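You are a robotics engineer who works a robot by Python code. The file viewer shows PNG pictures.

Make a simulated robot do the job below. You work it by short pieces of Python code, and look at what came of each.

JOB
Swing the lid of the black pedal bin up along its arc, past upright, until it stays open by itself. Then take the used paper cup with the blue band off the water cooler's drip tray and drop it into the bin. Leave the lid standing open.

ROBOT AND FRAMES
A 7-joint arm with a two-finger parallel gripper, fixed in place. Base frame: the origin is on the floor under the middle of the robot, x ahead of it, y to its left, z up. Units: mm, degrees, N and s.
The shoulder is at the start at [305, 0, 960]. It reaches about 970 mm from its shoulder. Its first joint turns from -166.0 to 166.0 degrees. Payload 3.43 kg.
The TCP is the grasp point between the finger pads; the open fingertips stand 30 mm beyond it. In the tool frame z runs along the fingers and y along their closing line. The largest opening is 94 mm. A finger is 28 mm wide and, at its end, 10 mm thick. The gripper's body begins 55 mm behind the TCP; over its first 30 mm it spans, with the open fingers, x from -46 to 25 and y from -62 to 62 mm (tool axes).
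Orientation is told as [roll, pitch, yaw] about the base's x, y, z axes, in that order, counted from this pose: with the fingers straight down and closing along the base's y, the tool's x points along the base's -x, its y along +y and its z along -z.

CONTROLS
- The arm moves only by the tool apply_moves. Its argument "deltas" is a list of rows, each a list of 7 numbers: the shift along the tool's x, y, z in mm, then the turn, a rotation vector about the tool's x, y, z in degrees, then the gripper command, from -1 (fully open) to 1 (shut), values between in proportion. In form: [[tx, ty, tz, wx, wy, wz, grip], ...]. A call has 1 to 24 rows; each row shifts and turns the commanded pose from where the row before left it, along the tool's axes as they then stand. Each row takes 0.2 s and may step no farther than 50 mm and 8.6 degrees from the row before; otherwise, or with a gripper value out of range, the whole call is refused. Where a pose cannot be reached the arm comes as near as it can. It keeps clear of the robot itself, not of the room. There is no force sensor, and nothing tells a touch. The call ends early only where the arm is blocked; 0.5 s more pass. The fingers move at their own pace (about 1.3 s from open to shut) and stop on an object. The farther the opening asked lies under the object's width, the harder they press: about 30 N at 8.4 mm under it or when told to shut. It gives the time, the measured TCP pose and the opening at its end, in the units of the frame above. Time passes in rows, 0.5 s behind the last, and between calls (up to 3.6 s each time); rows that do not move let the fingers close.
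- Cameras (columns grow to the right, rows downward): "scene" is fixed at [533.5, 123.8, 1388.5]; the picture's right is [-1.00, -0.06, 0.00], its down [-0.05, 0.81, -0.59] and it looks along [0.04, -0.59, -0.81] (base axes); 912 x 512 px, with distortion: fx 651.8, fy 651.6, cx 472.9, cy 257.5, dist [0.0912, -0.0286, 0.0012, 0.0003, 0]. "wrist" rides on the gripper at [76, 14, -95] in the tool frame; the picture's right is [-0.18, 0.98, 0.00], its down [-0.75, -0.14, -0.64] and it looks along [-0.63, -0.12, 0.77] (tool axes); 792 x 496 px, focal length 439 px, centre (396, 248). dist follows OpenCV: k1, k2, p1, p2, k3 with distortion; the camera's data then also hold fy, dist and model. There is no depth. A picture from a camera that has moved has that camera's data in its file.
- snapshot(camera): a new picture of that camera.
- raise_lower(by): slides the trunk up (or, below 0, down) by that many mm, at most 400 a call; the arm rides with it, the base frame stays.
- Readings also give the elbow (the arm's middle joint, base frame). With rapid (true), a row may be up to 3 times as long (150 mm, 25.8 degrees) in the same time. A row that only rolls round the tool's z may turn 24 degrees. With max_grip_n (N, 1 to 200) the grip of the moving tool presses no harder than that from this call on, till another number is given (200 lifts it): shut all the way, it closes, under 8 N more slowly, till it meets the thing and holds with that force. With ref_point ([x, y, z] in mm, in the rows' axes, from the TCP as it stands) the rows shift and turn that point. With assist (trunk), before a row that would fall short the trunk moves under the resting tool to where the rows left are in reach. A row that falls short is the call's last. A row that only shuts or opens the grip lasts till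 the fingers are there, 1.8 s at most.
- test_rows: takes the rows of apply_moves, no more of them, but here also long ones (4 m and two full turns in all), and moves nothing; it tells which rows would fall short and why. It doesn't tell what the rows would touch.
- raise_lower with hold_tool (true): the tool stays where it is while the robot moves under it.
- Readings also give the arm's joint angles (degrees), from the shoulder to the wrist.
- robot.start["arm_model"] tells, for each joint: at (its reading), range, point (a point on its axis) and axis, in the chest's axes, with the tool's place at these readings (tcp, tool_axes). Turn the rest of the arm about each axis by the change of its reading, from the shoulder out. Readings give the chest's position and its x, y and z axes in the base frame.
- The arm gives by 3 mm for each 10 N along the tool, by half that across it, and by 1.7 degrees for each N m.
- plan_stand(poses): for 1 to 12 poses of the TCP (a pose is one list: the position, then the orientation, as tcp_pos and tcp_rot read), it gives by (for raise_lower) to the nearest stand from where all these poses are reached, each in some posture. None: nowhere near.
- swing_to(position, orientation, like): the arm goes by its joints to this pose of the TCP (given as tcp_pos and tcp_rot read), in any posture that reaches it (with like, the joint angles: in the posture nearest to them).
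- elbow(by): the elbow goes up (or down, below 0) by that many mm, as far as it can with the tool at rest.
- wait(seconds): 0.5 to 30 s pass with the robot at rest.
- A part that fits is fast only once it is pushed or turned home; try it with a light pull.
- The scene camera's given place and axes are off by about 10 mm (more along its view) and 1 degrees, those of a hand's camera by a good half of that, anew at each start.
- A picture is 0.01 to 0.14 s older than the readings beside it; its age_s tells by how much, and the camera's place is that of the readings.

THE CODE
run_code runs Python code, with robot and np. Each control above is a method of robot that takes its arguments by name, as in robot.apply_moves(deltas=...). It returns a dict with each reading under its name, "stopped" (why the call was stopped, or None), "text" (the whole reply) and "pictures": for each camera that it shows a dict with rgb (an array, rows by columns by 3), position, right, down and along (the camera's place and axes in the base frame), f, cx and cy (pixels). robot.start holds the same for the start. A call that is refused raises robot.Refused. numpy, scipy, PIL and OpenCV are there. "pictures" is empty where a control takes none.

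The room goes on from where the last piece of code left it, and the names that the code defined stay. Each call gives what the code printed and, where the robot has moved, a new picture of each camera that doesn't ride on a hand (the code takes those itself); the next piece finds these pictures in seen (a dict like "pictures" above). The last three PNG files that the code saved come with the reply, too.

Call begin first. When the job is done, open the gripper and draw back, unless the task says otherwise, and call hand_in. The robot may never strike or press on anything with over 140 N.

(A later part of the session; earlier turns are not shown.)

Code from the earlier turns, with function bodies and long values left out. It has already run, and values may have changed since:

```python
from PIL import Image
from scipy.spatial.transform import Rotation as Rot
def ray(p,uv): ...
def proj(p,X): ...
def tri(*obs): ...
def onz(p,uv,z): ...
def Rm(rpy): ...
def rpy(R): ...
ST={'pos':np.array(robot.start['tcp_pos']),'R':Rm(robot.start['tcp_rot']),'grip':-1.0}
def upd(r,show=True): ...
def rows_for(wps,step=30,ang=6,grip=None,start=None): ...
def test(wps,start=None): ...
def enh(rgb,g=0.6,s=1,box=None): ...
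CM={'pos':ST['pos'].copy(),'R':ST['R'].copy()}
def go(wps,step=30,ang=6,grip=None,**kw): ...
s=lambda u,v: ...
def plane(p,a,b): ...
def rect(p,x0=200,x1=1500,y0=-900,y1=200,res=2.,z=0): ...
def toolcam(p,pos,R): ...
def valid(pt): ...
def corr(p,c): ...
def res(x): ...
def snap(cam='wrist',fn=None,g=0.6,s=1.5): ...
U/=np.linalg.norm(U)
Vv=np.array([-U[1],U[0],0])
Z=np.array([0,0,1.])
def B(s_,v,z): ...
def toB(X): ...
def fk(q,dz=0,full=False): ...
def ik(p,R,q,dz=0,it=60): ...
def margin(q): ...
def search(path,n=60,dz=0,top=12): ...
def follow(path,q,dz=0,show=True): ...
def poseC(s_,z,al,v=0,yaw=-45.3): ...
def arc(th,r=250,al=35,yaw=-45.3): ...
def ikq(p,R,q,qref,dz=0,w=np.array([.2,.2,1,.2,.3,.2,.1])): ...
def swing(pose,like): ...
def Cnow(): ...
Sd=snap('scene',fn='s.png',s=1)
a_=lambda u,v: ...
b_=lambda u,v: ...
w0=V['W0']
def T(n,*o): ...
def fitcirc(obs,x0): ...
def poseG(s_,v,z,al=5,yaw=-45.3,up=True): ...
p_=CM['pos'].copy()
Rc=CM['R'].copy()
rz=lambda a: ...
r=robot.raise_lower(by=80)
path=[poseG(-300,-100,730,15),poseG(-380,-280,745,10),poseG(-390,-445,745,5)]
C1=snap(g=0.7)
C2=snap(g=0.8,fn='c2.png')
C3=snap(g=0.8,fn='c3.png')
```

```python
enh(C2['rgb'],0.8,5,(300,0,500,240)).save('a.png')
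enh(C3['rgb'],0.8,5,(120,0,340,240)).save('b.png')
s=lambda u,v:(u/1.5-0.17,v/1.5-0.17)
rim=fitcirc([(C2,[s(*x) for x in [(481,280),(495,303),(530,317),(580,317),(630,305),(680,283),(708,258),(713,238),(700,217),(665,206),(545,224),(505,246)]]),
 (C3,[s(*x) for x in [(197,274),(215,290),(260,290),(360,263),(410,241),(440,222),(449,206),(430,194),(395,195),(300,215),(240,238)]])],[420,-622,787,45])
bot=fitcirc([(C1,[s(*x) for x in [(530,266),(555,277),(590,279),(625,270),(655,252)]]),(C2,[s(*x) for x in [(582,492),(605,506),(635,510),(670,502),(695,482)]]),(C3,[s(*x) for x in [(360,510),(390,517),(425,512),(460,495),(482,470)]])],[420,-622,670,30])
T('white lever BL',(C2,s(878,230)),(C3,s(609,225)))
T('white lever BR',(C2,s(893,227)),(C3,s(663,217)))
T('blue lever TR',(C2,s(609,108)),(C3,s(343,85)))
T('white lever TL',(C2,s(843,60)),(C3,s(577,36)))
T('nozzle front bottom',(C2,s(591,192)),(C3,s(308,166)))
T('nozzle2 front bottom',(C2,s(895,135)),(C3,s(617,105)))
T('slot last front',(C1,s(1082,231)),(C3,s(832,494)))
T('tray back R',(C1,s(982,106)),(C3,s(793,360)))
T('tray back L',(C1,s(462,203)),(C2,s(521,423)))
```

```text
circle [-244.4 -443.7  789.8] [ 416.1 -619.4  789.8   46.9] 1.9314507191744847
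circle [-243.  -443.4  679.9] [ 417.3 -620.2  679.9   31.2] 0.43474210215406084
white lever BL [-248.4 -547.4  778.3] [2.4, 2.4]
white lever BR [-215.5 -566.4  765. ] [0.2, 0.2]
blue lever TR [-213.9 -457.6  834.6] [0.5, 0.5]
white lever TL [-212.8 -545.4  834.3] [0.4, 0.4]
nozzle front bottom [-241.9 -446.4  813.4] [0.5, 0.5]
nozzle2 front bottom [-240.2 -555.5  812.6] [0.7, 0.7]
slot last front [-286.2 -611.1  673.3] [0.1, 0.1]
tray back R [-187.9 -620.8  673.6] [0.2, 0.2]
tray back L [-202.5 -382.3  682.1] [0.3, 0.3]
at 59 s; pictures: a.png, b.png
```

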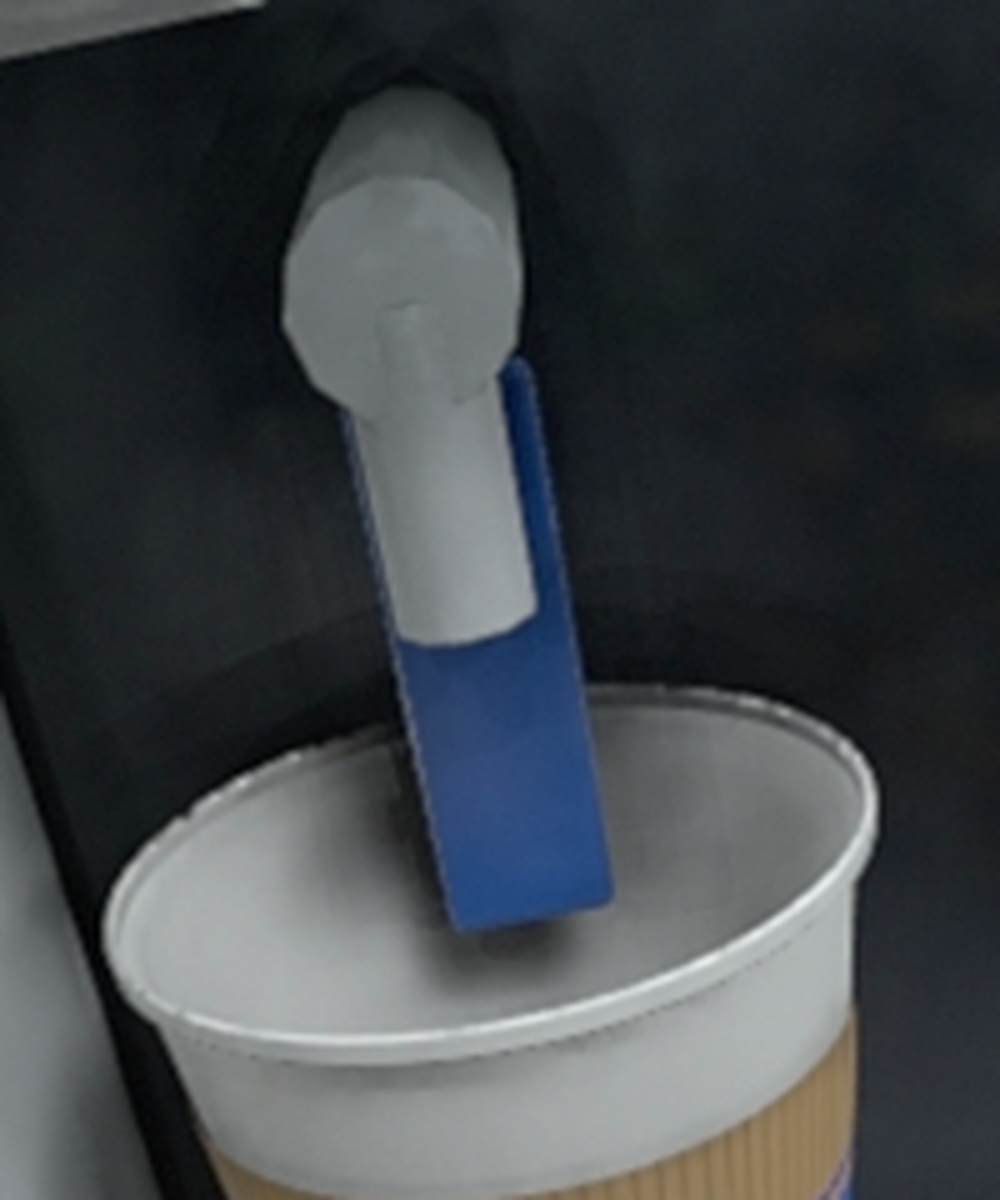

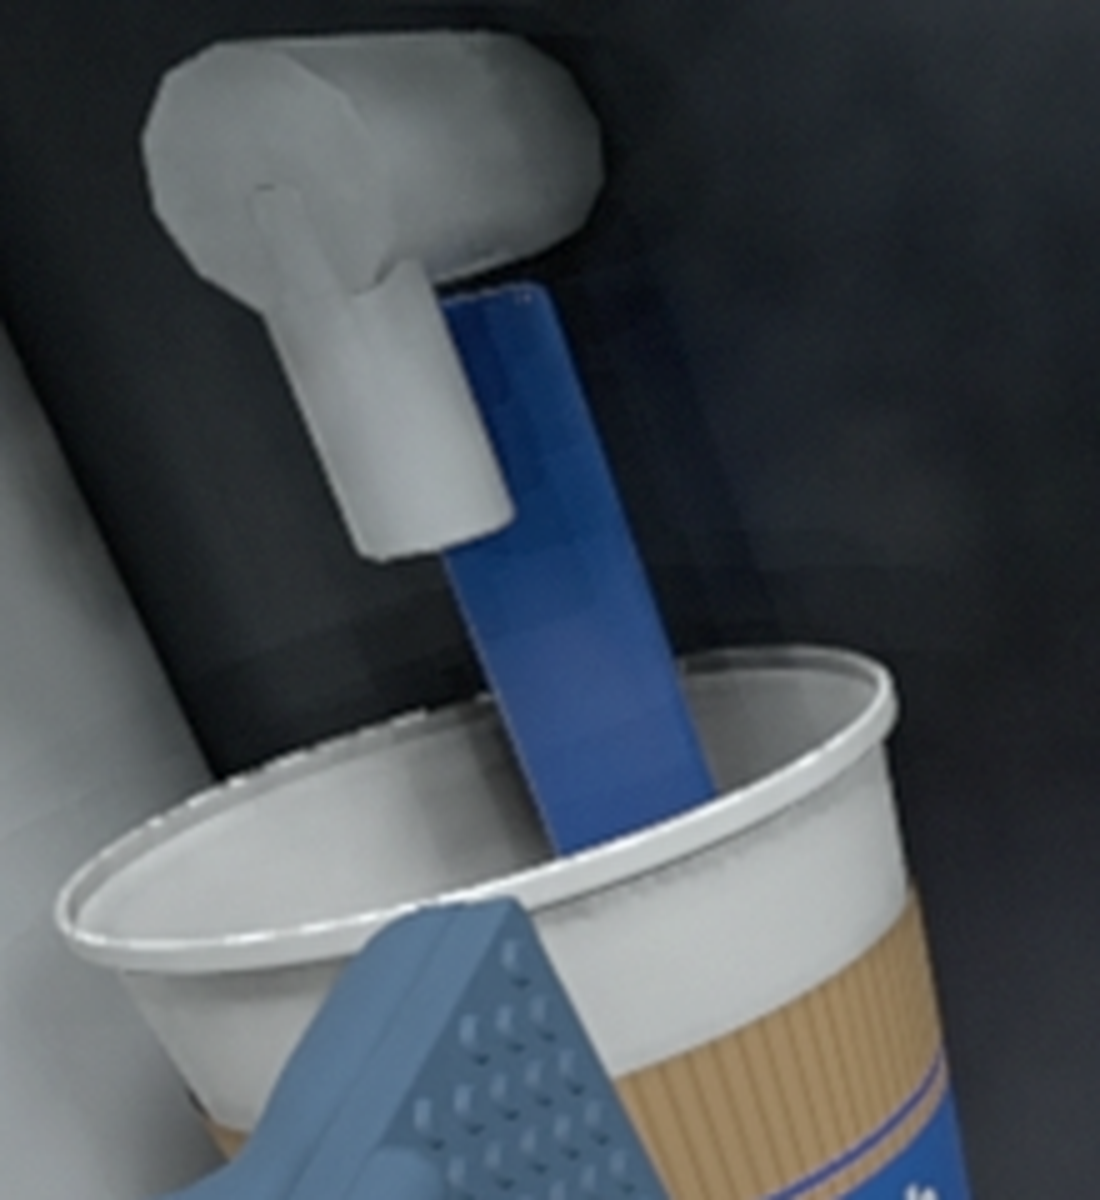

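```python
za=lambda u,v:(300+u/5-0.4,v/5-0.4); zb=lambda u,v:(120+u/5-0.4,v/5-0.4)
rim=fitcirc([(C2,[za(*x) for x in [(110,935),(140,992),(220,1028),(350,1042),(500,1027),(650,985),(780,920),(850,860),(872,800),(840,745),(760,705),(650,690),(320,752),(220,798),(140,865)]]),
 (C3,[zb(*x) for x in [(65,915),(100,942),(180,946),(300,935),(560,865),(700,812),(820,752),(885,700),(860,662),(780,651),(700,661),(420,715),(300,752),(180,812),(100,865)]])],[420,-622,787,45])
def vline(*obs):
    A=[];b=[]
    for p,a,c in obs:
        for uv in (a,c):
            o,d=ray(p,s(*uv));n=np.array([-d[1],d[0]]);n/=np.linalg.norm(n);A.append(n);b.append(n@o[:2])
    x=np.linalg.lstsq(np.array(A),np.array(b),rcond=None)[0];print(toB([x[0],x[1],0]),np.array(A)@x-b)
vline((C2,(394,33),(520,420)),(C3,(137,0),(245,235)),(C1,(385,0),(460,200)))
vline((C2,(1026,0),(976,305)),(C3,(786,0),(796,355)),(C1,(1006,0),(982,105)))
print('tray front top',[toB(onz(C1,s(*x),674)) for x in [(443,345),(462,359),(600,337),(790,305),(1000,262),(1105,250),(1120,238)]])
print('tray left side',[toB(onz(C1,s(*x),674)) for x in [(438,340),(450,270),(461,205)]])
print('bottom',[toB(onz(C1,s(*x),674)) for x in [(530,266),(555,277),(590,279),(625,270),(655,252)]])
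def sil(p,pts):
    out=[]
    for uv in pts:
        o,d=ray(p,s(*uv));t=((rim[:2]-o[:2])@d[:2])/(d[:2]@d[:2]);X=o+t*d;out.append((round(X[2]),round(float(np.linalg.norm(X[:2]-rim[:2])),1),round(toB(X)[1],1)))
    print(out)
sil(C1,[(408,5),(424,42),(452,105),(484,175),(508,225),(520,252)]);sil(C1,[(673,5),(672,60),(671,130),(668,190),(665,230)])
sil(C2,[(500,315),(512,345),(535,400),(565,460)]);sil(C2,[(707,275),(707,310),(705,380),(702,440)])
# hood lower edge: assume z
for z in (865,875,885): print(z,[toB(onz(C2,s(*x),z)) for x in [(310,46),(394,30),(527,2)]],[toB(onz(Sd,a_(*x),z)) for x in [(320,325),(500,215),(840,5)]],[toB(onz(w0,b_(*x),z)) for x in [(0,635),(380,778),(790,942)]])
```

```text
circle [-244.8 -443.7  790.5] [ 415.8 -619.1  790.5   43.9] 1.200752300083194
[-179.2 -375.4    0. ] [ 0.5 -0.3  0.3 -0.3 -0.3  0.1]
[-180.2 -625.2    0. ] [ 0.8 -0.2  1.  -1.  -0.4 -0.3]
tray front top [array([-291.1, -382.5,  674. ]), array([-300.6, -390.9,  674. ]), array([-300.9, -441.8,  674. ]), array([-300.4, -508.4,  674. ]), array([-296. , -579.5,  674. ]), array([-298.7, -611.4,  674. ]), array([-293.9, -618.7,  674. ])]
tray left side [array([-287.7, -380. ,  674. ]), array([-242.6, -379.1,  674. ]), array([-188.9, -377.9,  674. ])]
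bottom [array([-250.1, -414.5,  674. ]), array([-260.7, -425.2,  674. ]), array([-266. , -439.3,  674. ]), array([-264.1, -453.4,  674. ]), array([-255.6, -466.1,  674. ])]
[(777, 41.4, np.float64(-403.7)), (766, 40.5, np.float64(-404.5)), (746, 38.6, np.float64(-406.3)), (719, 35.8, np.float64(-408.9)), (696, 33.1, np.float64(-411.5)), (683, 31.8, np.float64(-412.7))]
[(760, 39.3, np.float64(-482.8)), (743, 37.3, np.float64(-480.9)), (719, 34.5, np.float64(-478.1)), (695, 30.9, np.float64(-474.6)), (677, 27.8, np.float64(-471.5))]
[(777, 42.0, np.float64(-403.1)), (762, 41.1, np.float64(-404.0)), (733, 38.7, np.float64(-406.2)), (695, 33.7, np.float64(-410.9))]
[(775, 40.7, np.float64(-484.2)), (759, 39.2, np.float64(-482.8)), (724, 35.1, np.float64(-478.7)), (690, 30.5, np.float64(-474.2))]
865 [array([ -50.1, -287.4,  865. ]), array([ -70.6, -344.9,  865. ]), array([ -82.7, -421.8,  865. ])] [array([-263.2, -390. ,  865. ]), array([-263.3, -457.4,  865. ]), array([-263. , -595.4,  865. ])] [array([-262.4, -531.4,  865. ]), array([-264.1, -473.1,  865. ]), array([-263.7, -395. ,  865. ])]
875 [array([-198.4, -348.1,  875. ]), array([-211.8, -385.7,  875. ]), array([-219.7, -436. ,  875. ])] [array([-271. , -379.6,  875. ]), array([-271.1, -445.7,  875. ]), array([-270.8, -581.2,  875. ])] [array([-274. , -526.5,  875. ]), array([-275.6, -471.5,  875. ]), array([-275.2, -397.7,  875. ])]
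885 [array([-346.7, -408.8,  885. ]), array([-352.9, -426.5,  885. ]), array([-356.7, -450.1,  885. ])] [array([-278.9, -369.2,  885. ]), array([-279. , -434.1,  885. ]), array([-278.7, -566.9,  885. ])] [array([-285.6, -521.6,  885. ]), array([-287.1, -469.8,  885. ]), array([-286.7, -400.4,  885. ])]
at 59 s; pictures: none, as the robot has not moved
```

```python
from PIL import ImageDraw
def circ(s_,v,z,r,n=48): return [B(s_+r*np.cos(t),v+r*np.sin(t),z) for t in np.linspace(0,2*np.pi,n)]
def overlay(p,items,box,sc,g=0.7):
    im=enh(p['rgb'],g,sc,box);d=ImageDraw.Draw(im)
    for pts,col in items:
        for u,v in proj(p,pts):
            x,y=(u-box[0]+.5)*sc,(v-box[1]+.5)*sc;d.ellipse([x-1.5,y-1.5,x+1.5,y+1.5],fill=col)
    return np.array(im)
lev=[B(-214.5,v,z) for v in (-437,-458) for z in np.linspace(765,835,10)]
it=[(circ(-244.5,-443.5,790.5,44),'red'),(circ(-243,-443.4,680,31),'lime'),(circ(-240,-443,674,29.5),'yellow'),(lev,'orange')]
A=np.hstack([overlay(C1,it,(270,0,470,290),3.2),overlay(C2,it,(300,60,500,350),3.2),overlay(C3,it,(125,60,325,350),3.2)])
Image.fromarray(A).save('a.png')
Image.fromarray(np.hstack([overlay(Sd,it,(550,40,650,170),6),overlay(w0,it,(130,100,330,295),4)])).save('b.png')
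```

```text
at 59 s; pictures: a.png, b.png
```

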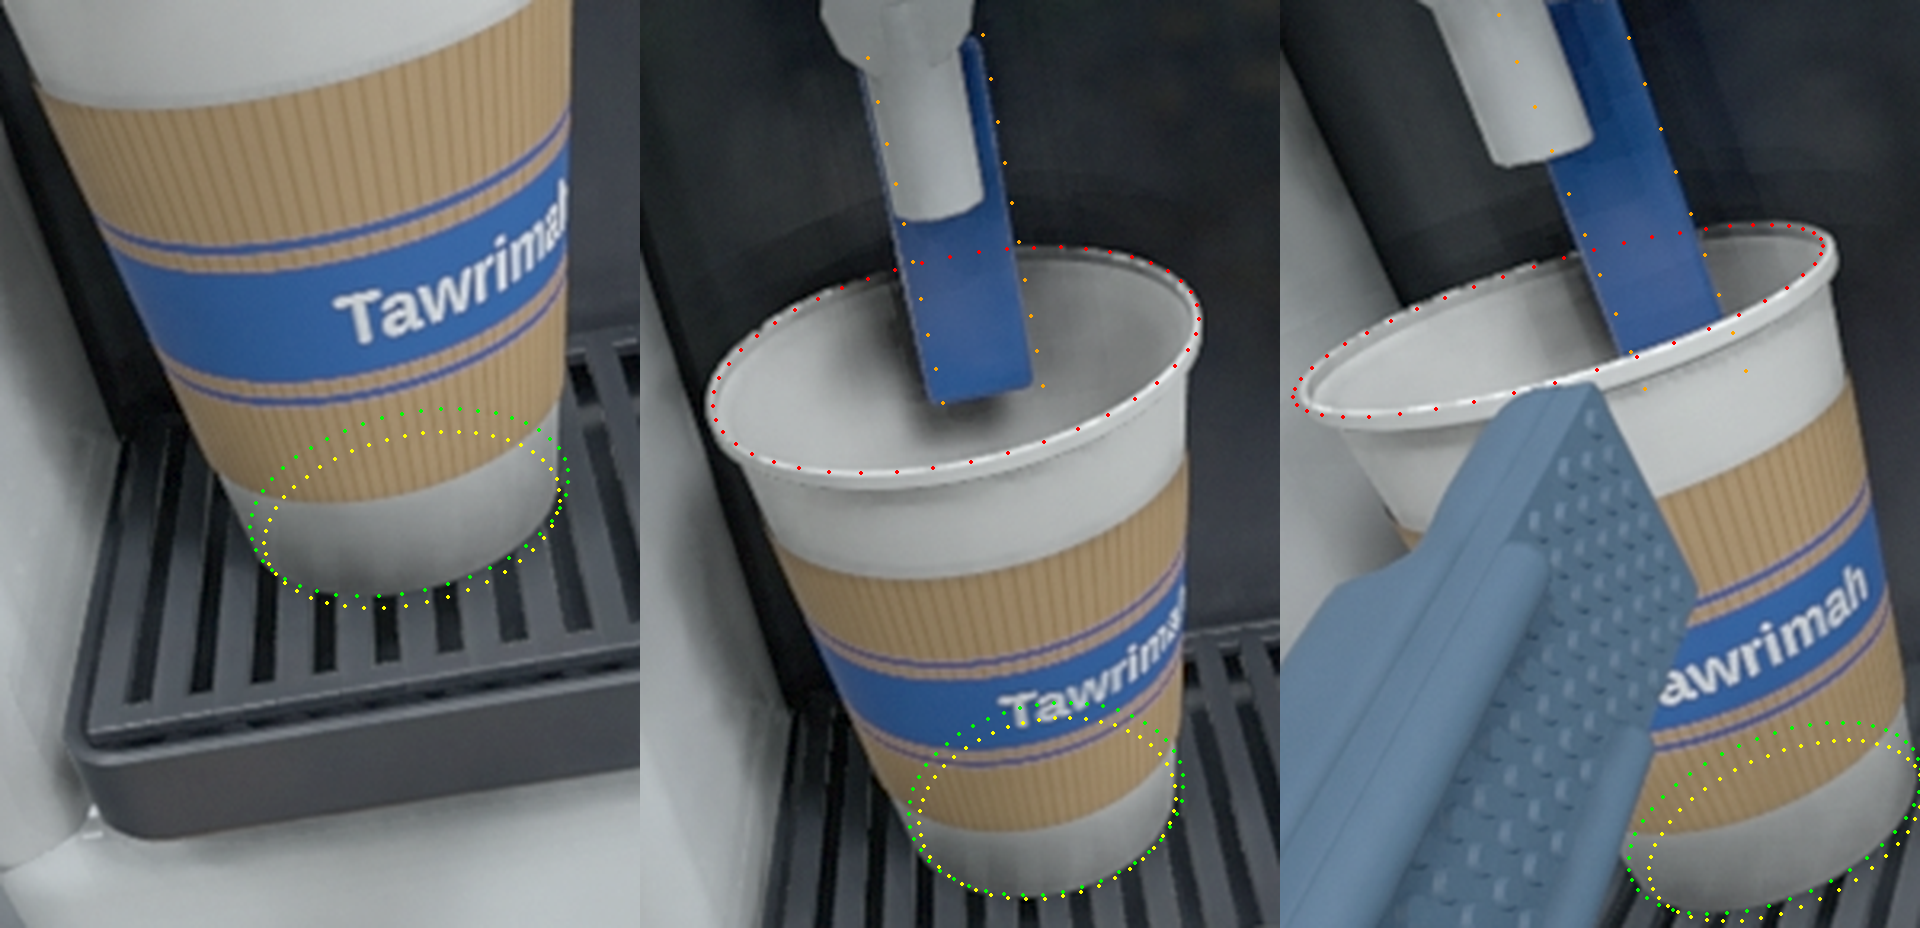

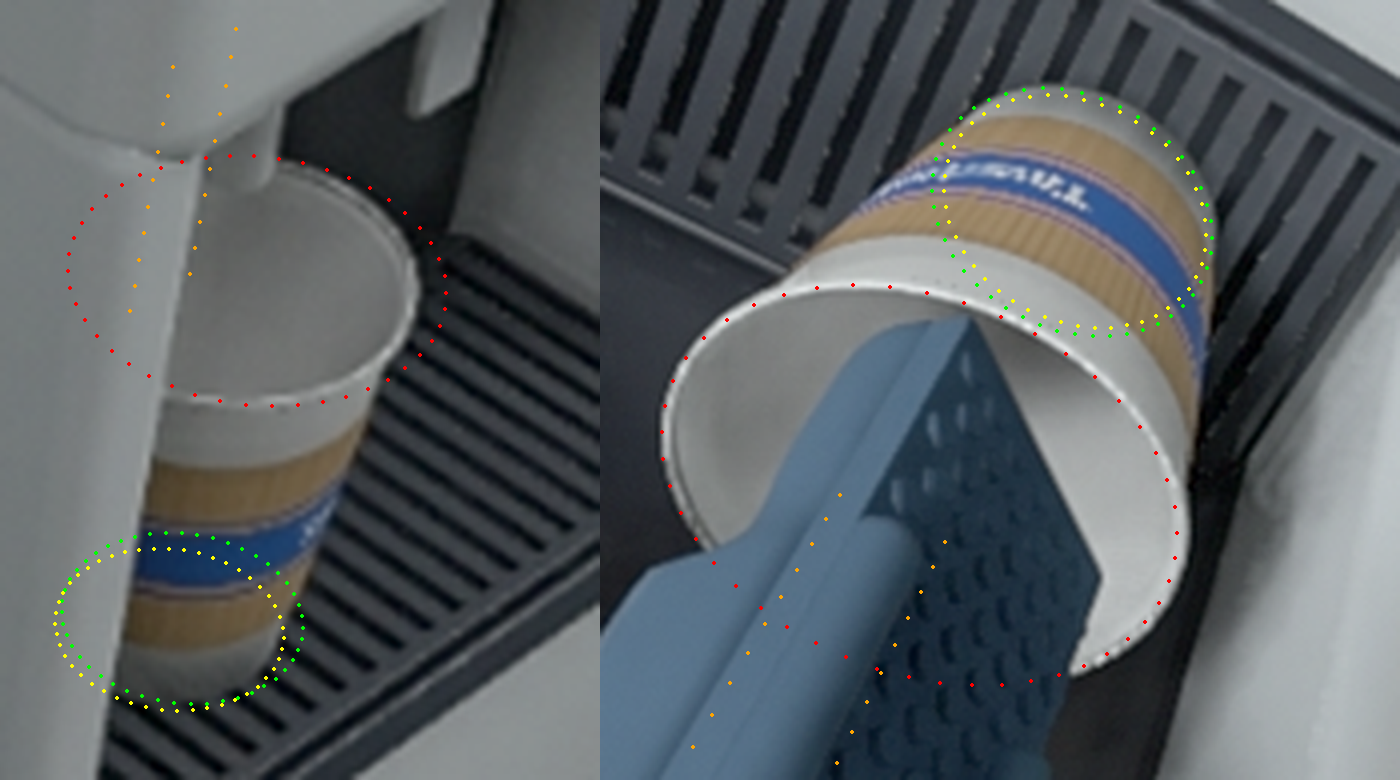

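```python
G0=poseG(-253.5,-444,735.5,-7)
def cup_pose(phi,srim,c):
    # cup frame tilted by phi (top toward wall); back rim at s=srim, bottom back edge c above the tray
    f=np.radians(phi);ex=np.array([np.cos(f),-np.sin(f)]);ez=np.array([np.sin(f),np.cos(f)])
    piv=np.array([srim-(15*ex+111.5*ez)[0],679+c])
    t=piv+ex*(-30-10)+ez*56.5
    return poseG(t[0],-444,t[1],-7+phi)
print(toB(cup_pose(0,-198.5,0)[0]))
tilt=[cup_pose(0,-198.5,2),cup_pose(4,-194,3)]+[cup_pose(f,-191,3 if f<30 else 2.5) for f in (8,12,16,20,24,28,32,36,40)]
out=[cup_pose(40,-230,2.5),cup_pose(40,-300,2.5)]
for w_ in tilt+out: print(toB(w_[0]),toB(w_[0]+w_[1]@[76,14,-95]))
test([poseG(-370,-444,735.5,-7),G0]+tilt+out)
go([poseG(-370,-444,738,-7)],step=25,grip=-0.915)
go([poseG(-310,-444,735.5,-7)],step=15)
upd(robot.wait(seconds=0.5));print(toB(ST['pos']))
C4=snap(g=0.8)
it2=[(circ(-243.5,-443.5,679,30.5),'lime'),(circ(-244,-443.5,749,38.5),'red')]
Image.fromarray(overlay(C4,it2,(0,0,792,496),1.5)).save('wrist.png')
```

```text
[-253.5 -444.   735.5]
[-253.5 -444.   737.5] [-357.  -458.   801.4]
[-252.7 -444.   741.2] [-351.5 -458.   812.1]
[-253.1 -444.   743.5] [-346.8 -458.   821.2]
[-256.2 -444.   745.6] [-344.2 -458.   829.6]
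[-259.  -444.   747.3] [-341.  -458.   837.3]
[-261.5 -444.   748.8] [-337.  -458.   844.2]
[-263.6 -444.   749.9] [-332.2 -458.   850.3]
[-265.4 -444.   750.7] [-326.8 -458.   855.7]
[-266.8 -444.   750.6] [-320.8 -458.   859.6]
[-267.8 -444.   750.7] [-314.1 -458.   863.2]
[-268.5 -444.   750.5] [-306.8 -458.   866. ]
[-307.5 -444.   750.5] [-345.8 -458.   866. ]
[-377.5 -444.   750.5] [-415.8 -458.   866. ]
every row is in reach
t 60.8 pos [326.1, -530.4, 738.4] rot [177.1, 83.1, -48.3] open 89.9 q [33.6, 28.1, 97.6, 107.5, 68.9, -91.6, 101.8] elbow [439.8, -134.8, 676.1] stopped None
t 62.2 pos [370.0, -573.5, 736.2] rot [177.1, 83.0, -48.1] open 89.9 q [35.3, 31.7, 91.7, 101.7, 64.4, -86.6, 98.4] elbow [457.0, -152.8, 688.0] stopped None
t 62.7 pos [369.8, -573.3, 736.3] rot [177.4, 83.2, -48.0] open 89.9 q [35.2, 31.7, 91.8, 101.8, 64.4, -86.5, 98.4] elbow [457.0, -152.8, 688.0] stopped None
[-309.7 -444.2  736.3]
at 63 s; pictures: scene, wrist.png
```

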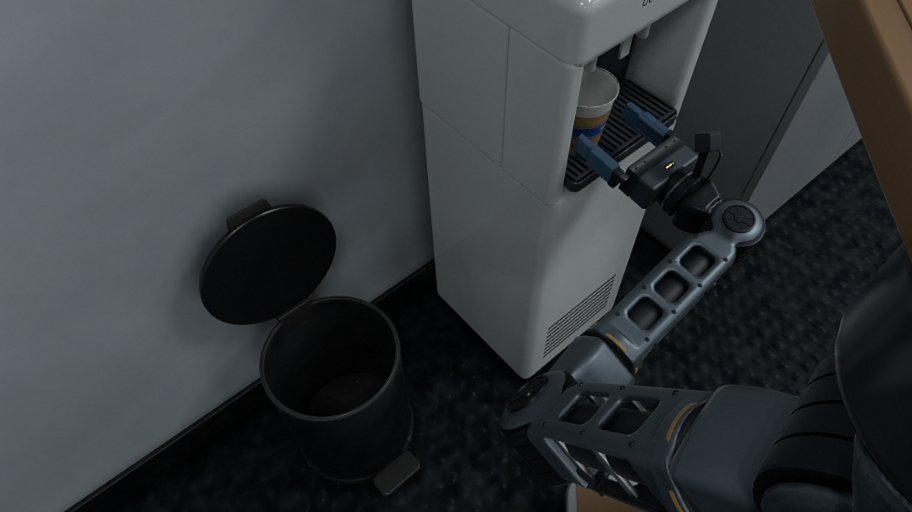

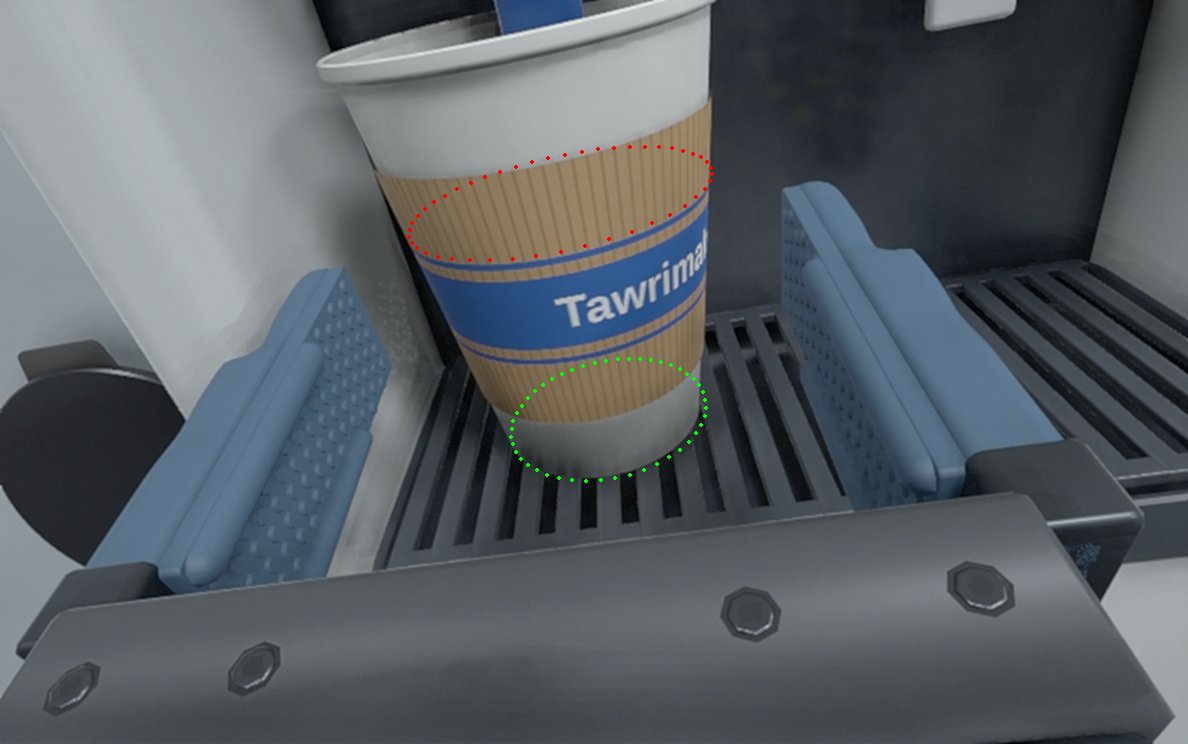

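```python
go([poseG(-280,-443.5,735.5,-7),poseG(-253.5,-443.5,735.5,-7)],step=8)
upd(robot.wait(seconds=0.5));print(toB(ST['pos']))
C5=snap(g=0.8)
Image.fromarray(overlay(C5,it2,(0,0,792,496),1.5)).save('wrist.png')
Se=snap('scene',fn='s.png',s=1);enh(Se['rgb'],0.6,5,(540,20,740,220)).save('s.png')
```

```text
t 64.7 pos [407.4, -613.3, 734.3] rot [177.5, 83.3, -48.1] open 89.9 q [37.1, 35.1, 87.2, 95.5, 60.8, -82.1, 94.9] elbow [469.6, -170.9, 704.0] stopped None
t 65.2 pos [407.2, -613.2, 734.4] rot [177.4, 83.2, -47.9] open 89.9 q [37.1, 35.1, 87.3, 95.6, 60.8, -82.1, 95.0] elbow [469.6, -170.9, 704.0] stopped None
[-255.  -445.7  734.4]
at 65 s; pictures: scene, wrist.png, s.png
```

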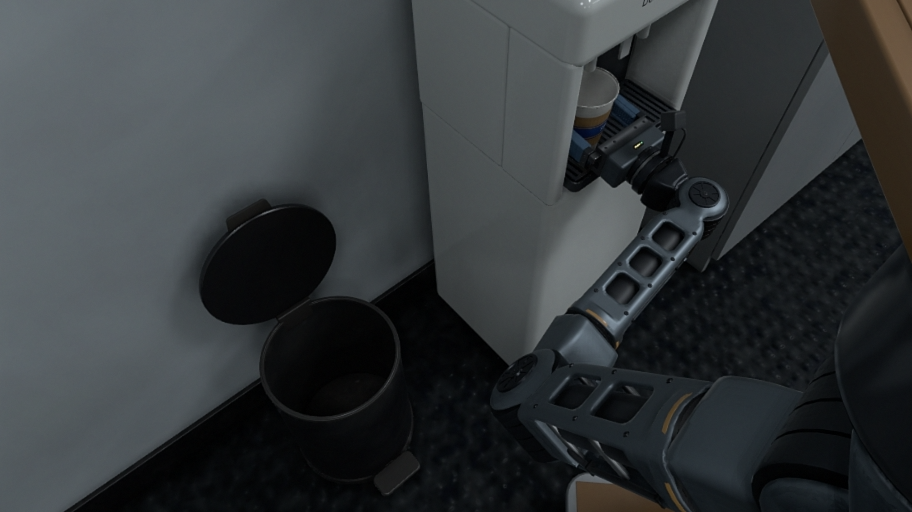

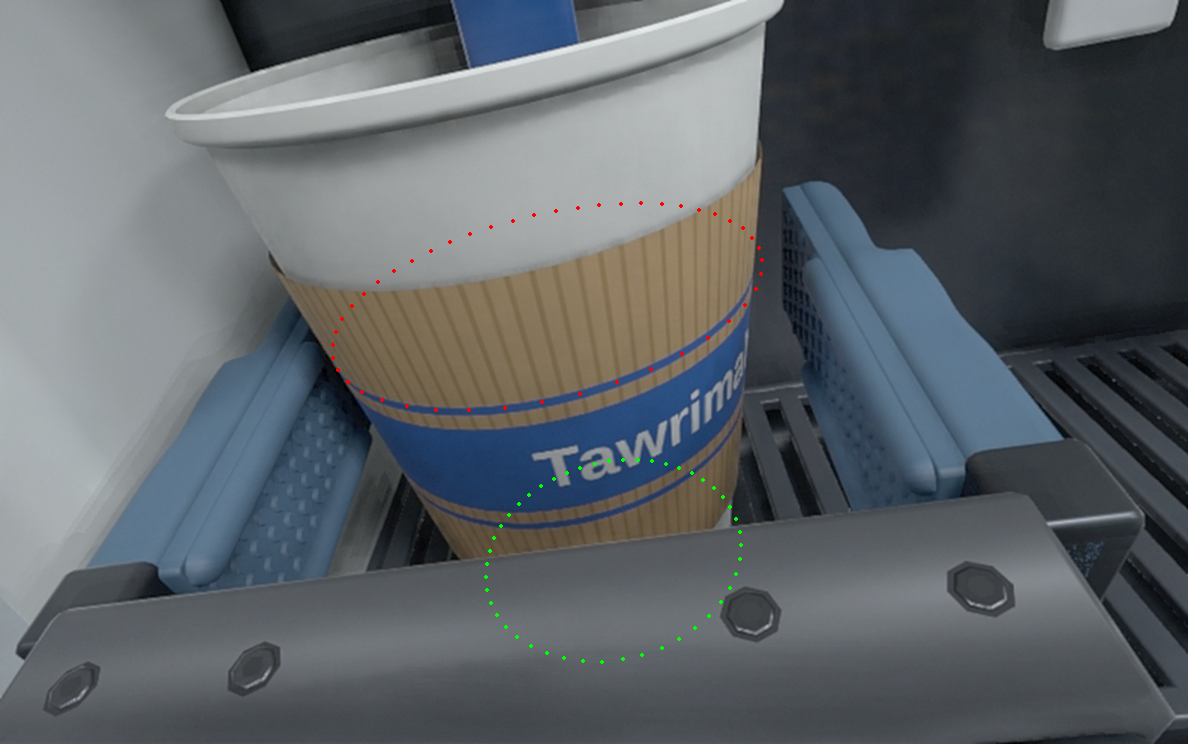

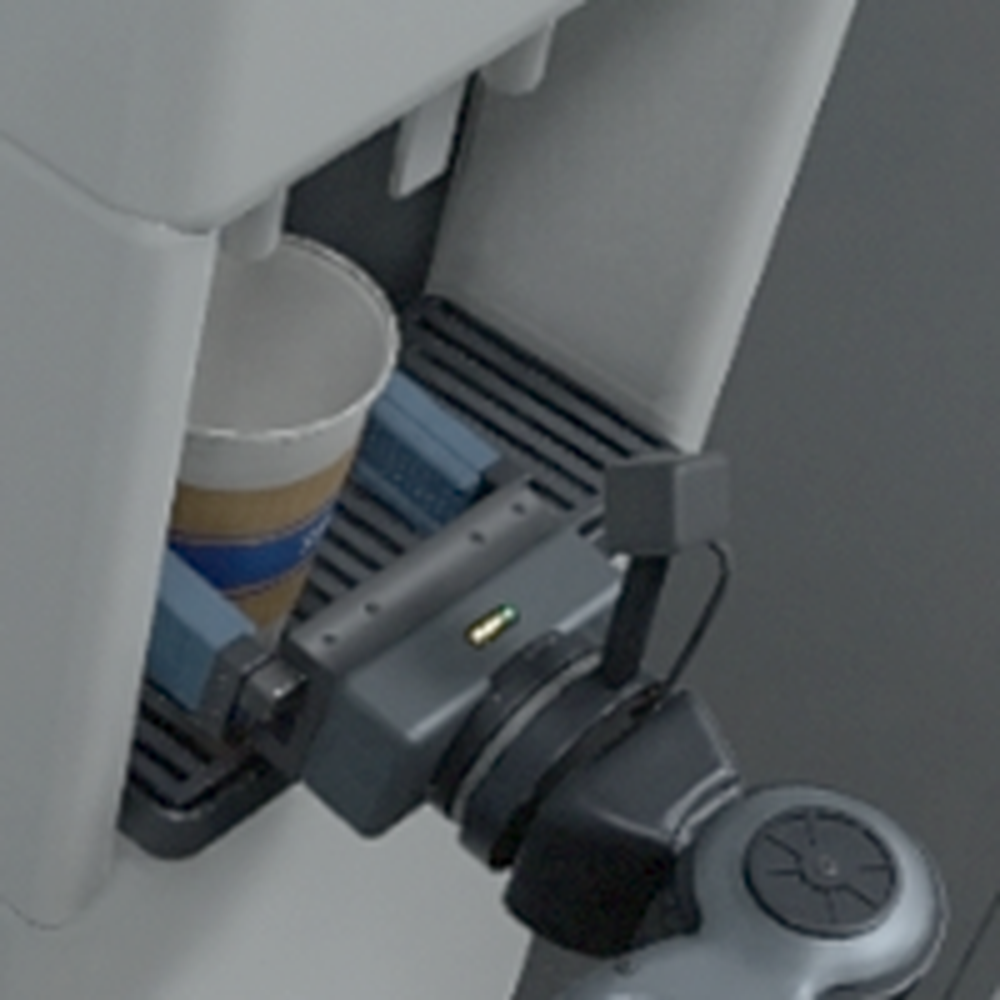

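```python
go([poseG(-253,-442.3,736,-7)],step=8)
r=robot.apply_moves(deltas=[[0,0,0,0,0,0,1]]+[[0,0,0,0,0,0,1]]*4,max_grip_n=6);ST['grip']=1;upd(r)
upd(robot.wait(seconds=1));print(toB(ST['pos']))
C6=snap(g=0.8)
```

```text
t 65.6 pos [409.8, -612.6, 734.6] rot [177.5, 83.2, -47.9] open 89.9 q [36.7, 35.1, 87.4, 95.8, 60.8, -81.9, 95.0] elbow [470.9, -170.4, 705.2] stopped None
t 68.6 pos [409.6, -612.6, 735.1] rot [177.6, 83.0, -47.6] open 74.7 q [36.7, 35.1, 87.4, 95.7, 60.9, -81.9, 95.0] elbow [470.9, -170.4, 705.2] stopped None
t 69.6 pos [411.5, -613.4, 735.2] rot [177.4, 83.1, -48.0] open 73.7 q [36.7, 35.2, 87.3, 95.7, 60.8, -81.8, 95.0] elbow [470.9, -170.4, 705.2] stopped None
[-251.9 -442.7  735.2]
at 70 s; pictures: scene, wrist.png
```

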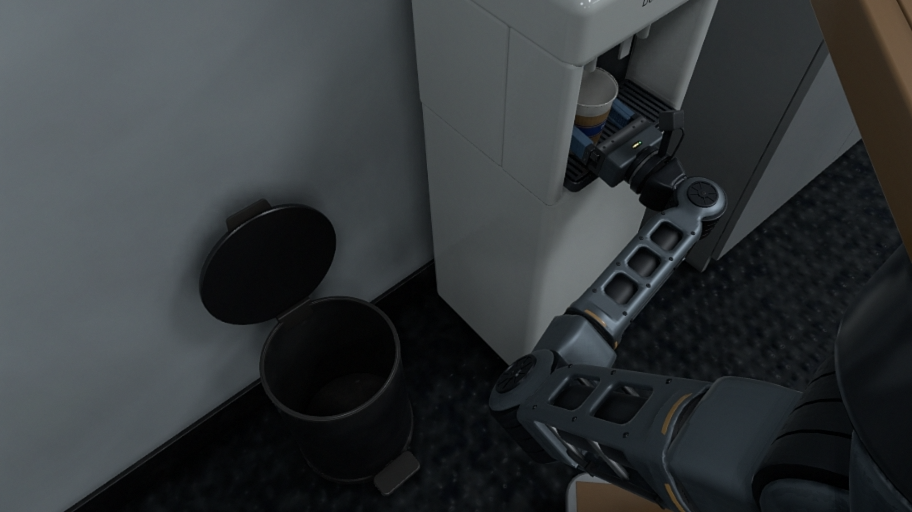

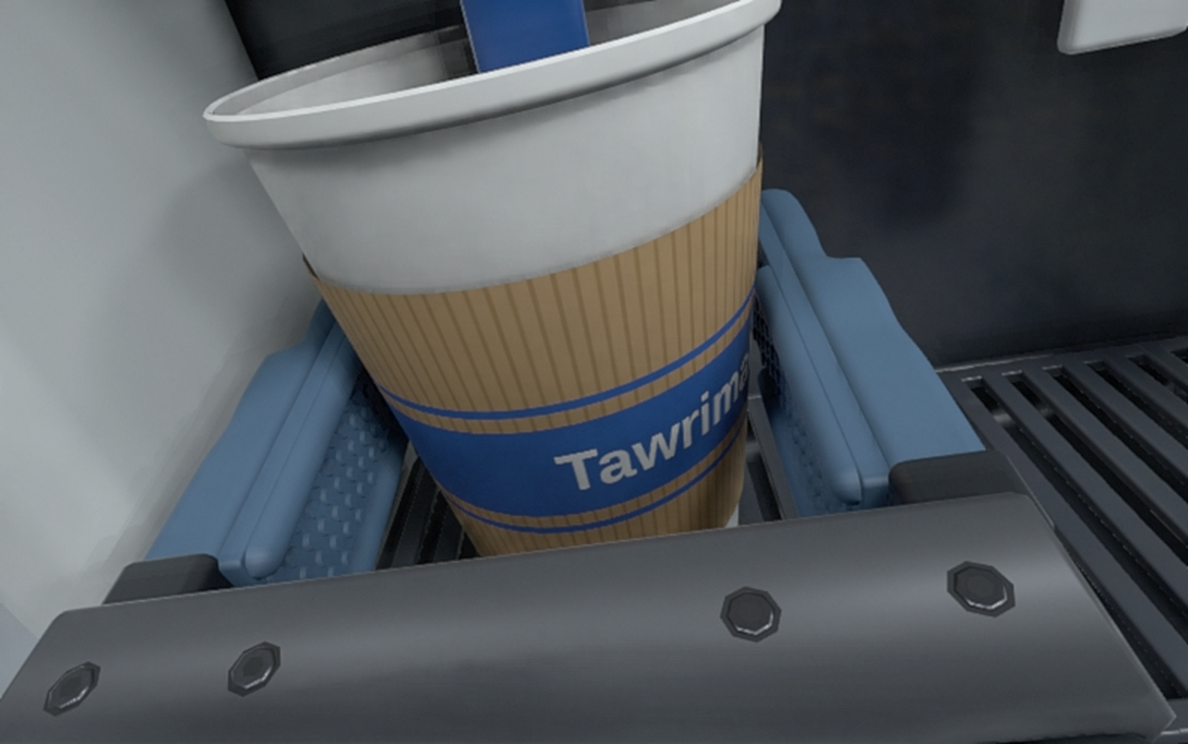

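```python
def cp(*a):
    p_,R_=cup_pose(*a);return p_+0.8*Vv+0.5*U+0.5*Z,R_
go([cp(0,-198.5,2),cp(2,-196,3),cp(4,-194,3),cp(6,-192.5,3)]+[cp(f,-191,3) for f in (8,10,12,14,16,18,20)],step=8,ang=3)
print(toB(ST['pos']),toB(CM['pos']))
C7=snap(g=0.8)
Se=snap('scene',fn='s.png',s=1);enh(Se['rgb'],0.6,5,(540,20,740,220)).save('s.png')
```

```text
t 72.1 pos [403.5, -606.8, 749.6] rot [0.8, 77.0, 135.3] open 72.3 q [39.4, 34.8, 78.2, 105.4, 39.3, -88.2, 110.2] elbow [463.3, -178.0, 707.7] stopped None
[-262.2 -443.8  749.6] [-261.  -443.2  749.3]
at 72 s; pictures: scene, wrist.png, s.png
```

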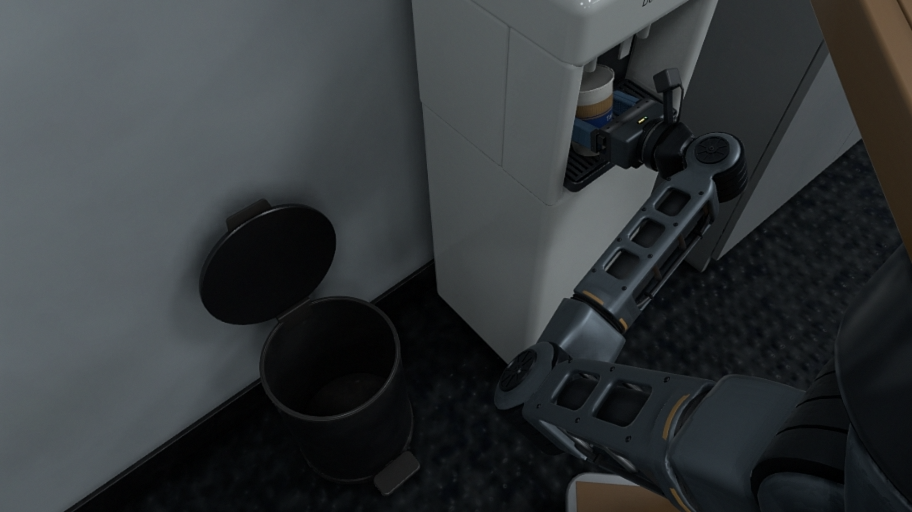

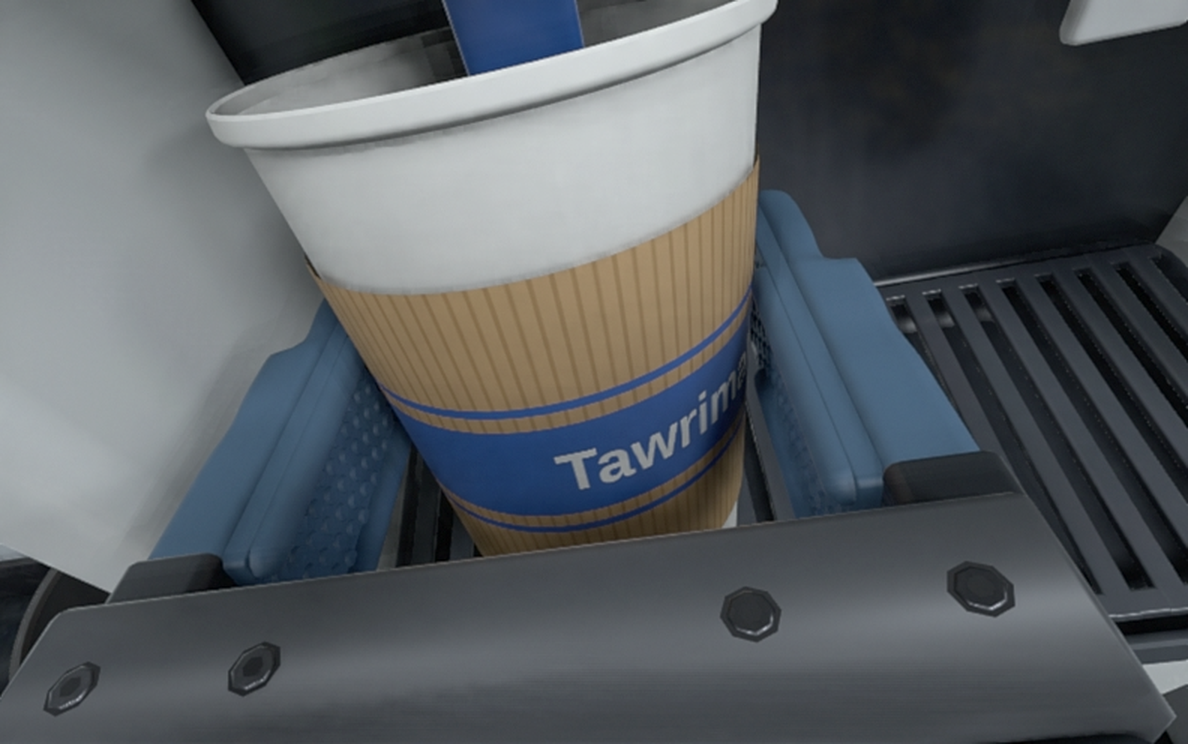

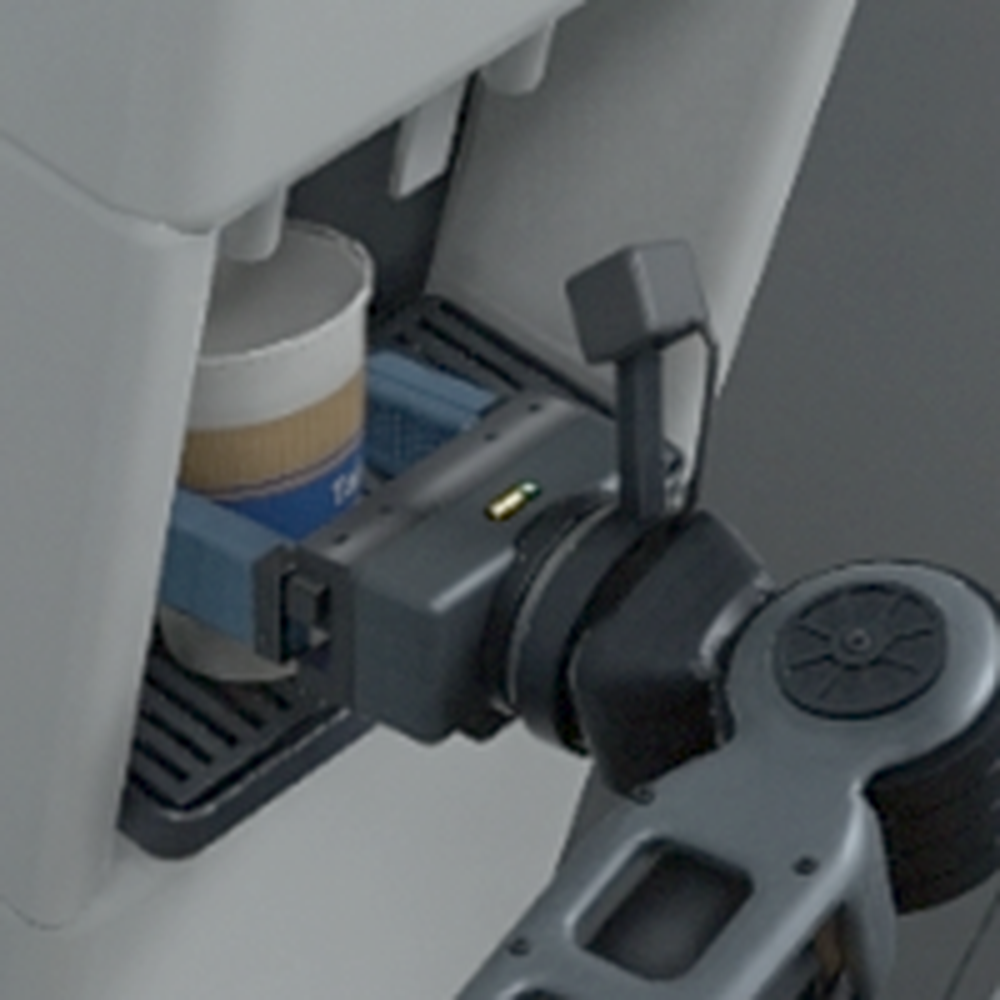

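```python
go([cp(f,-191,3) for f in (22,24,26,28,30)]+[cp(f,-191,2.2) for f in (32,34,36,38,40)],step=8,ang=3)
print(toB(ST['pos']),toB(CM['pos']))
C8=snap(g=0.8)
Se=snap('scene',fn='s.png',s=1);enh(Se['rgb'],0.6,5,(540,0,740,200)).save('s.png')
```

```text
t 74.5 pos [399.9, -601.8, 748.4] rot [0.0, 56.7, 134.5] open 72.3 q [44.6, 36.9, 67.1, 108.4, 18.3, -99.2, 117.9] elbow [462.3, -203.3, 723.6] stopped None
[-268.3 -442.8  748.4] [-268.  -443.2  750.7]
at 75 s; pictures: scene, wrist.png, s.png
```

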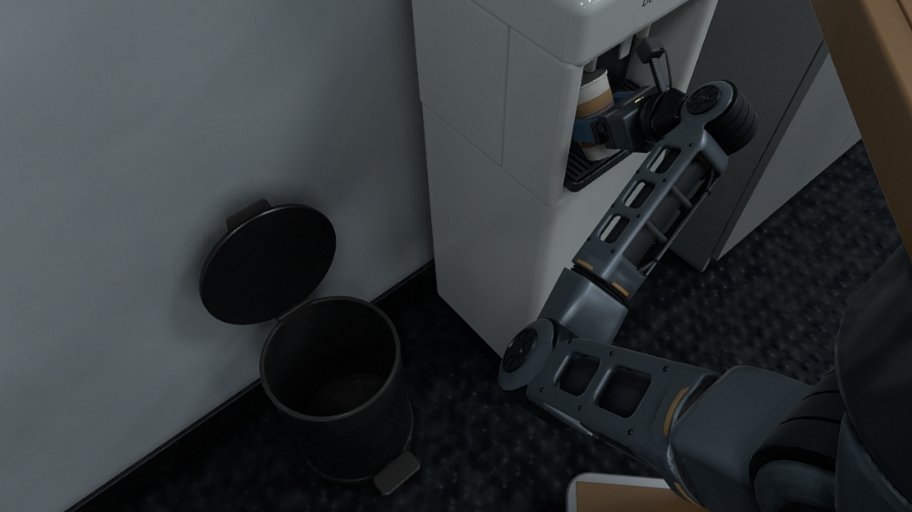

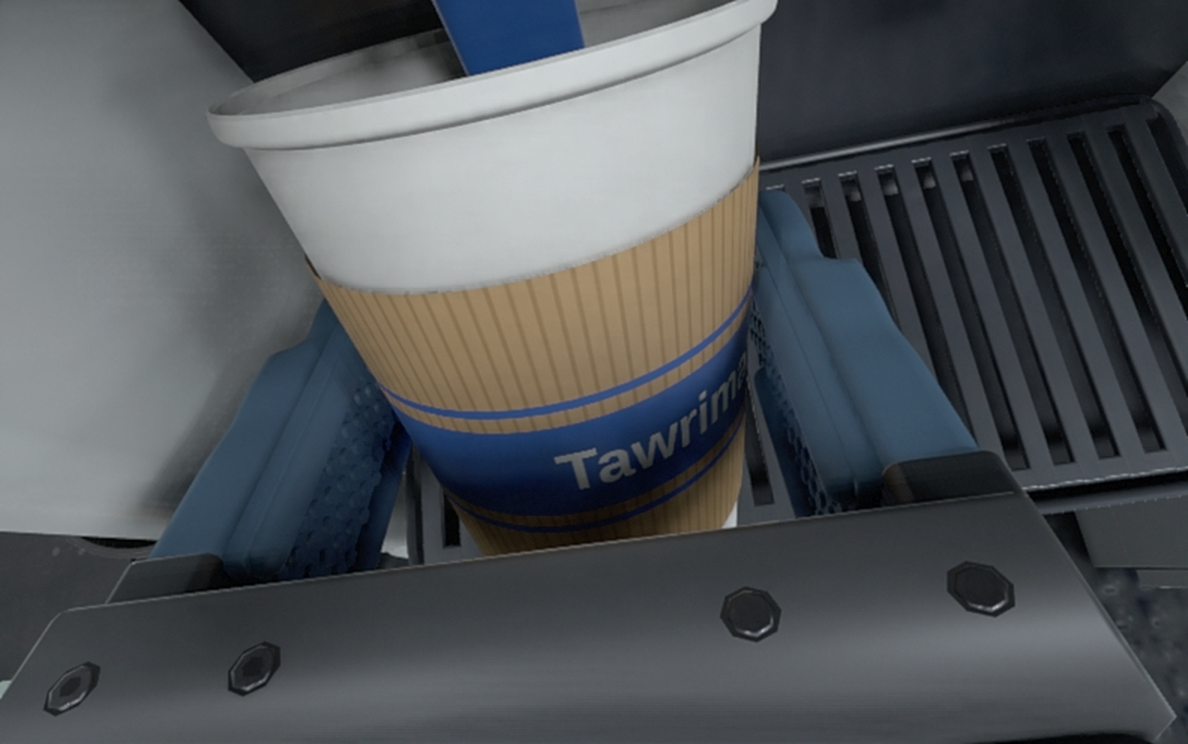

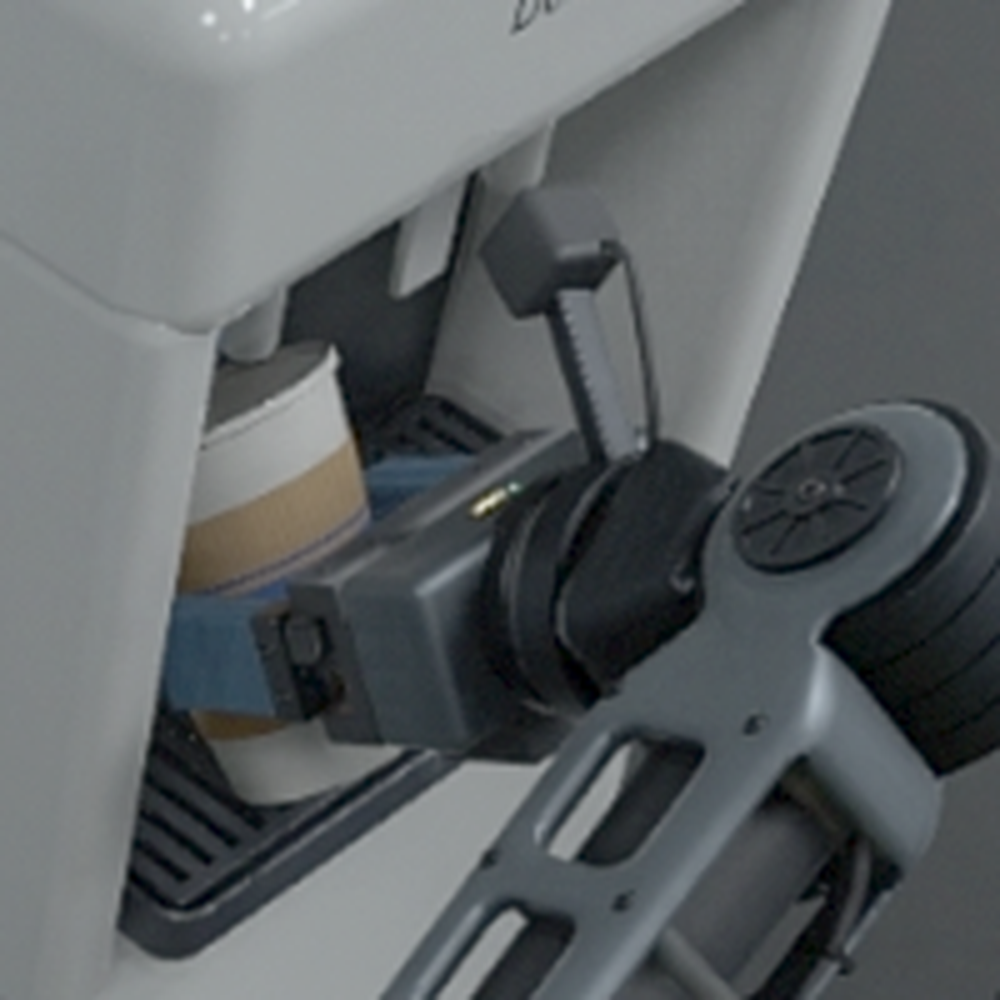

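```python
go([cp(40,-207,2.2)],step=4);C9=snap(g=0.8,fn='a.png')
go([cp(40,-222,2.2)],step=4)
print(toB(ST['pos']),toB(CM['pos']))
C10=snap(g=0.8)
```

```text
t 75.7 pos [386.9, -590.6, 748.9] rot [-0.1, 56.9, 134.4] open 72.3 q [44.8, 36.0, 68.1, 110.2, 19.5, -100.9, 117.7] elbow [453.0, -198.5, 714.7] stopped None
t 76.9 pos [377.0, -579.5, 750.9] rot [0.0, 56.9, 134.5] open 72.3 q [44.7, 35.1, 69.0, 112.3, 20.6, -102.6, 117.8] elbow [452.8, -193.9, 711.8] stopped None
[-300.2 -443.4  750.9] [-299.  -443.2  750.7]
at 77 s; pictures: scene, a.png, wrist.png
```

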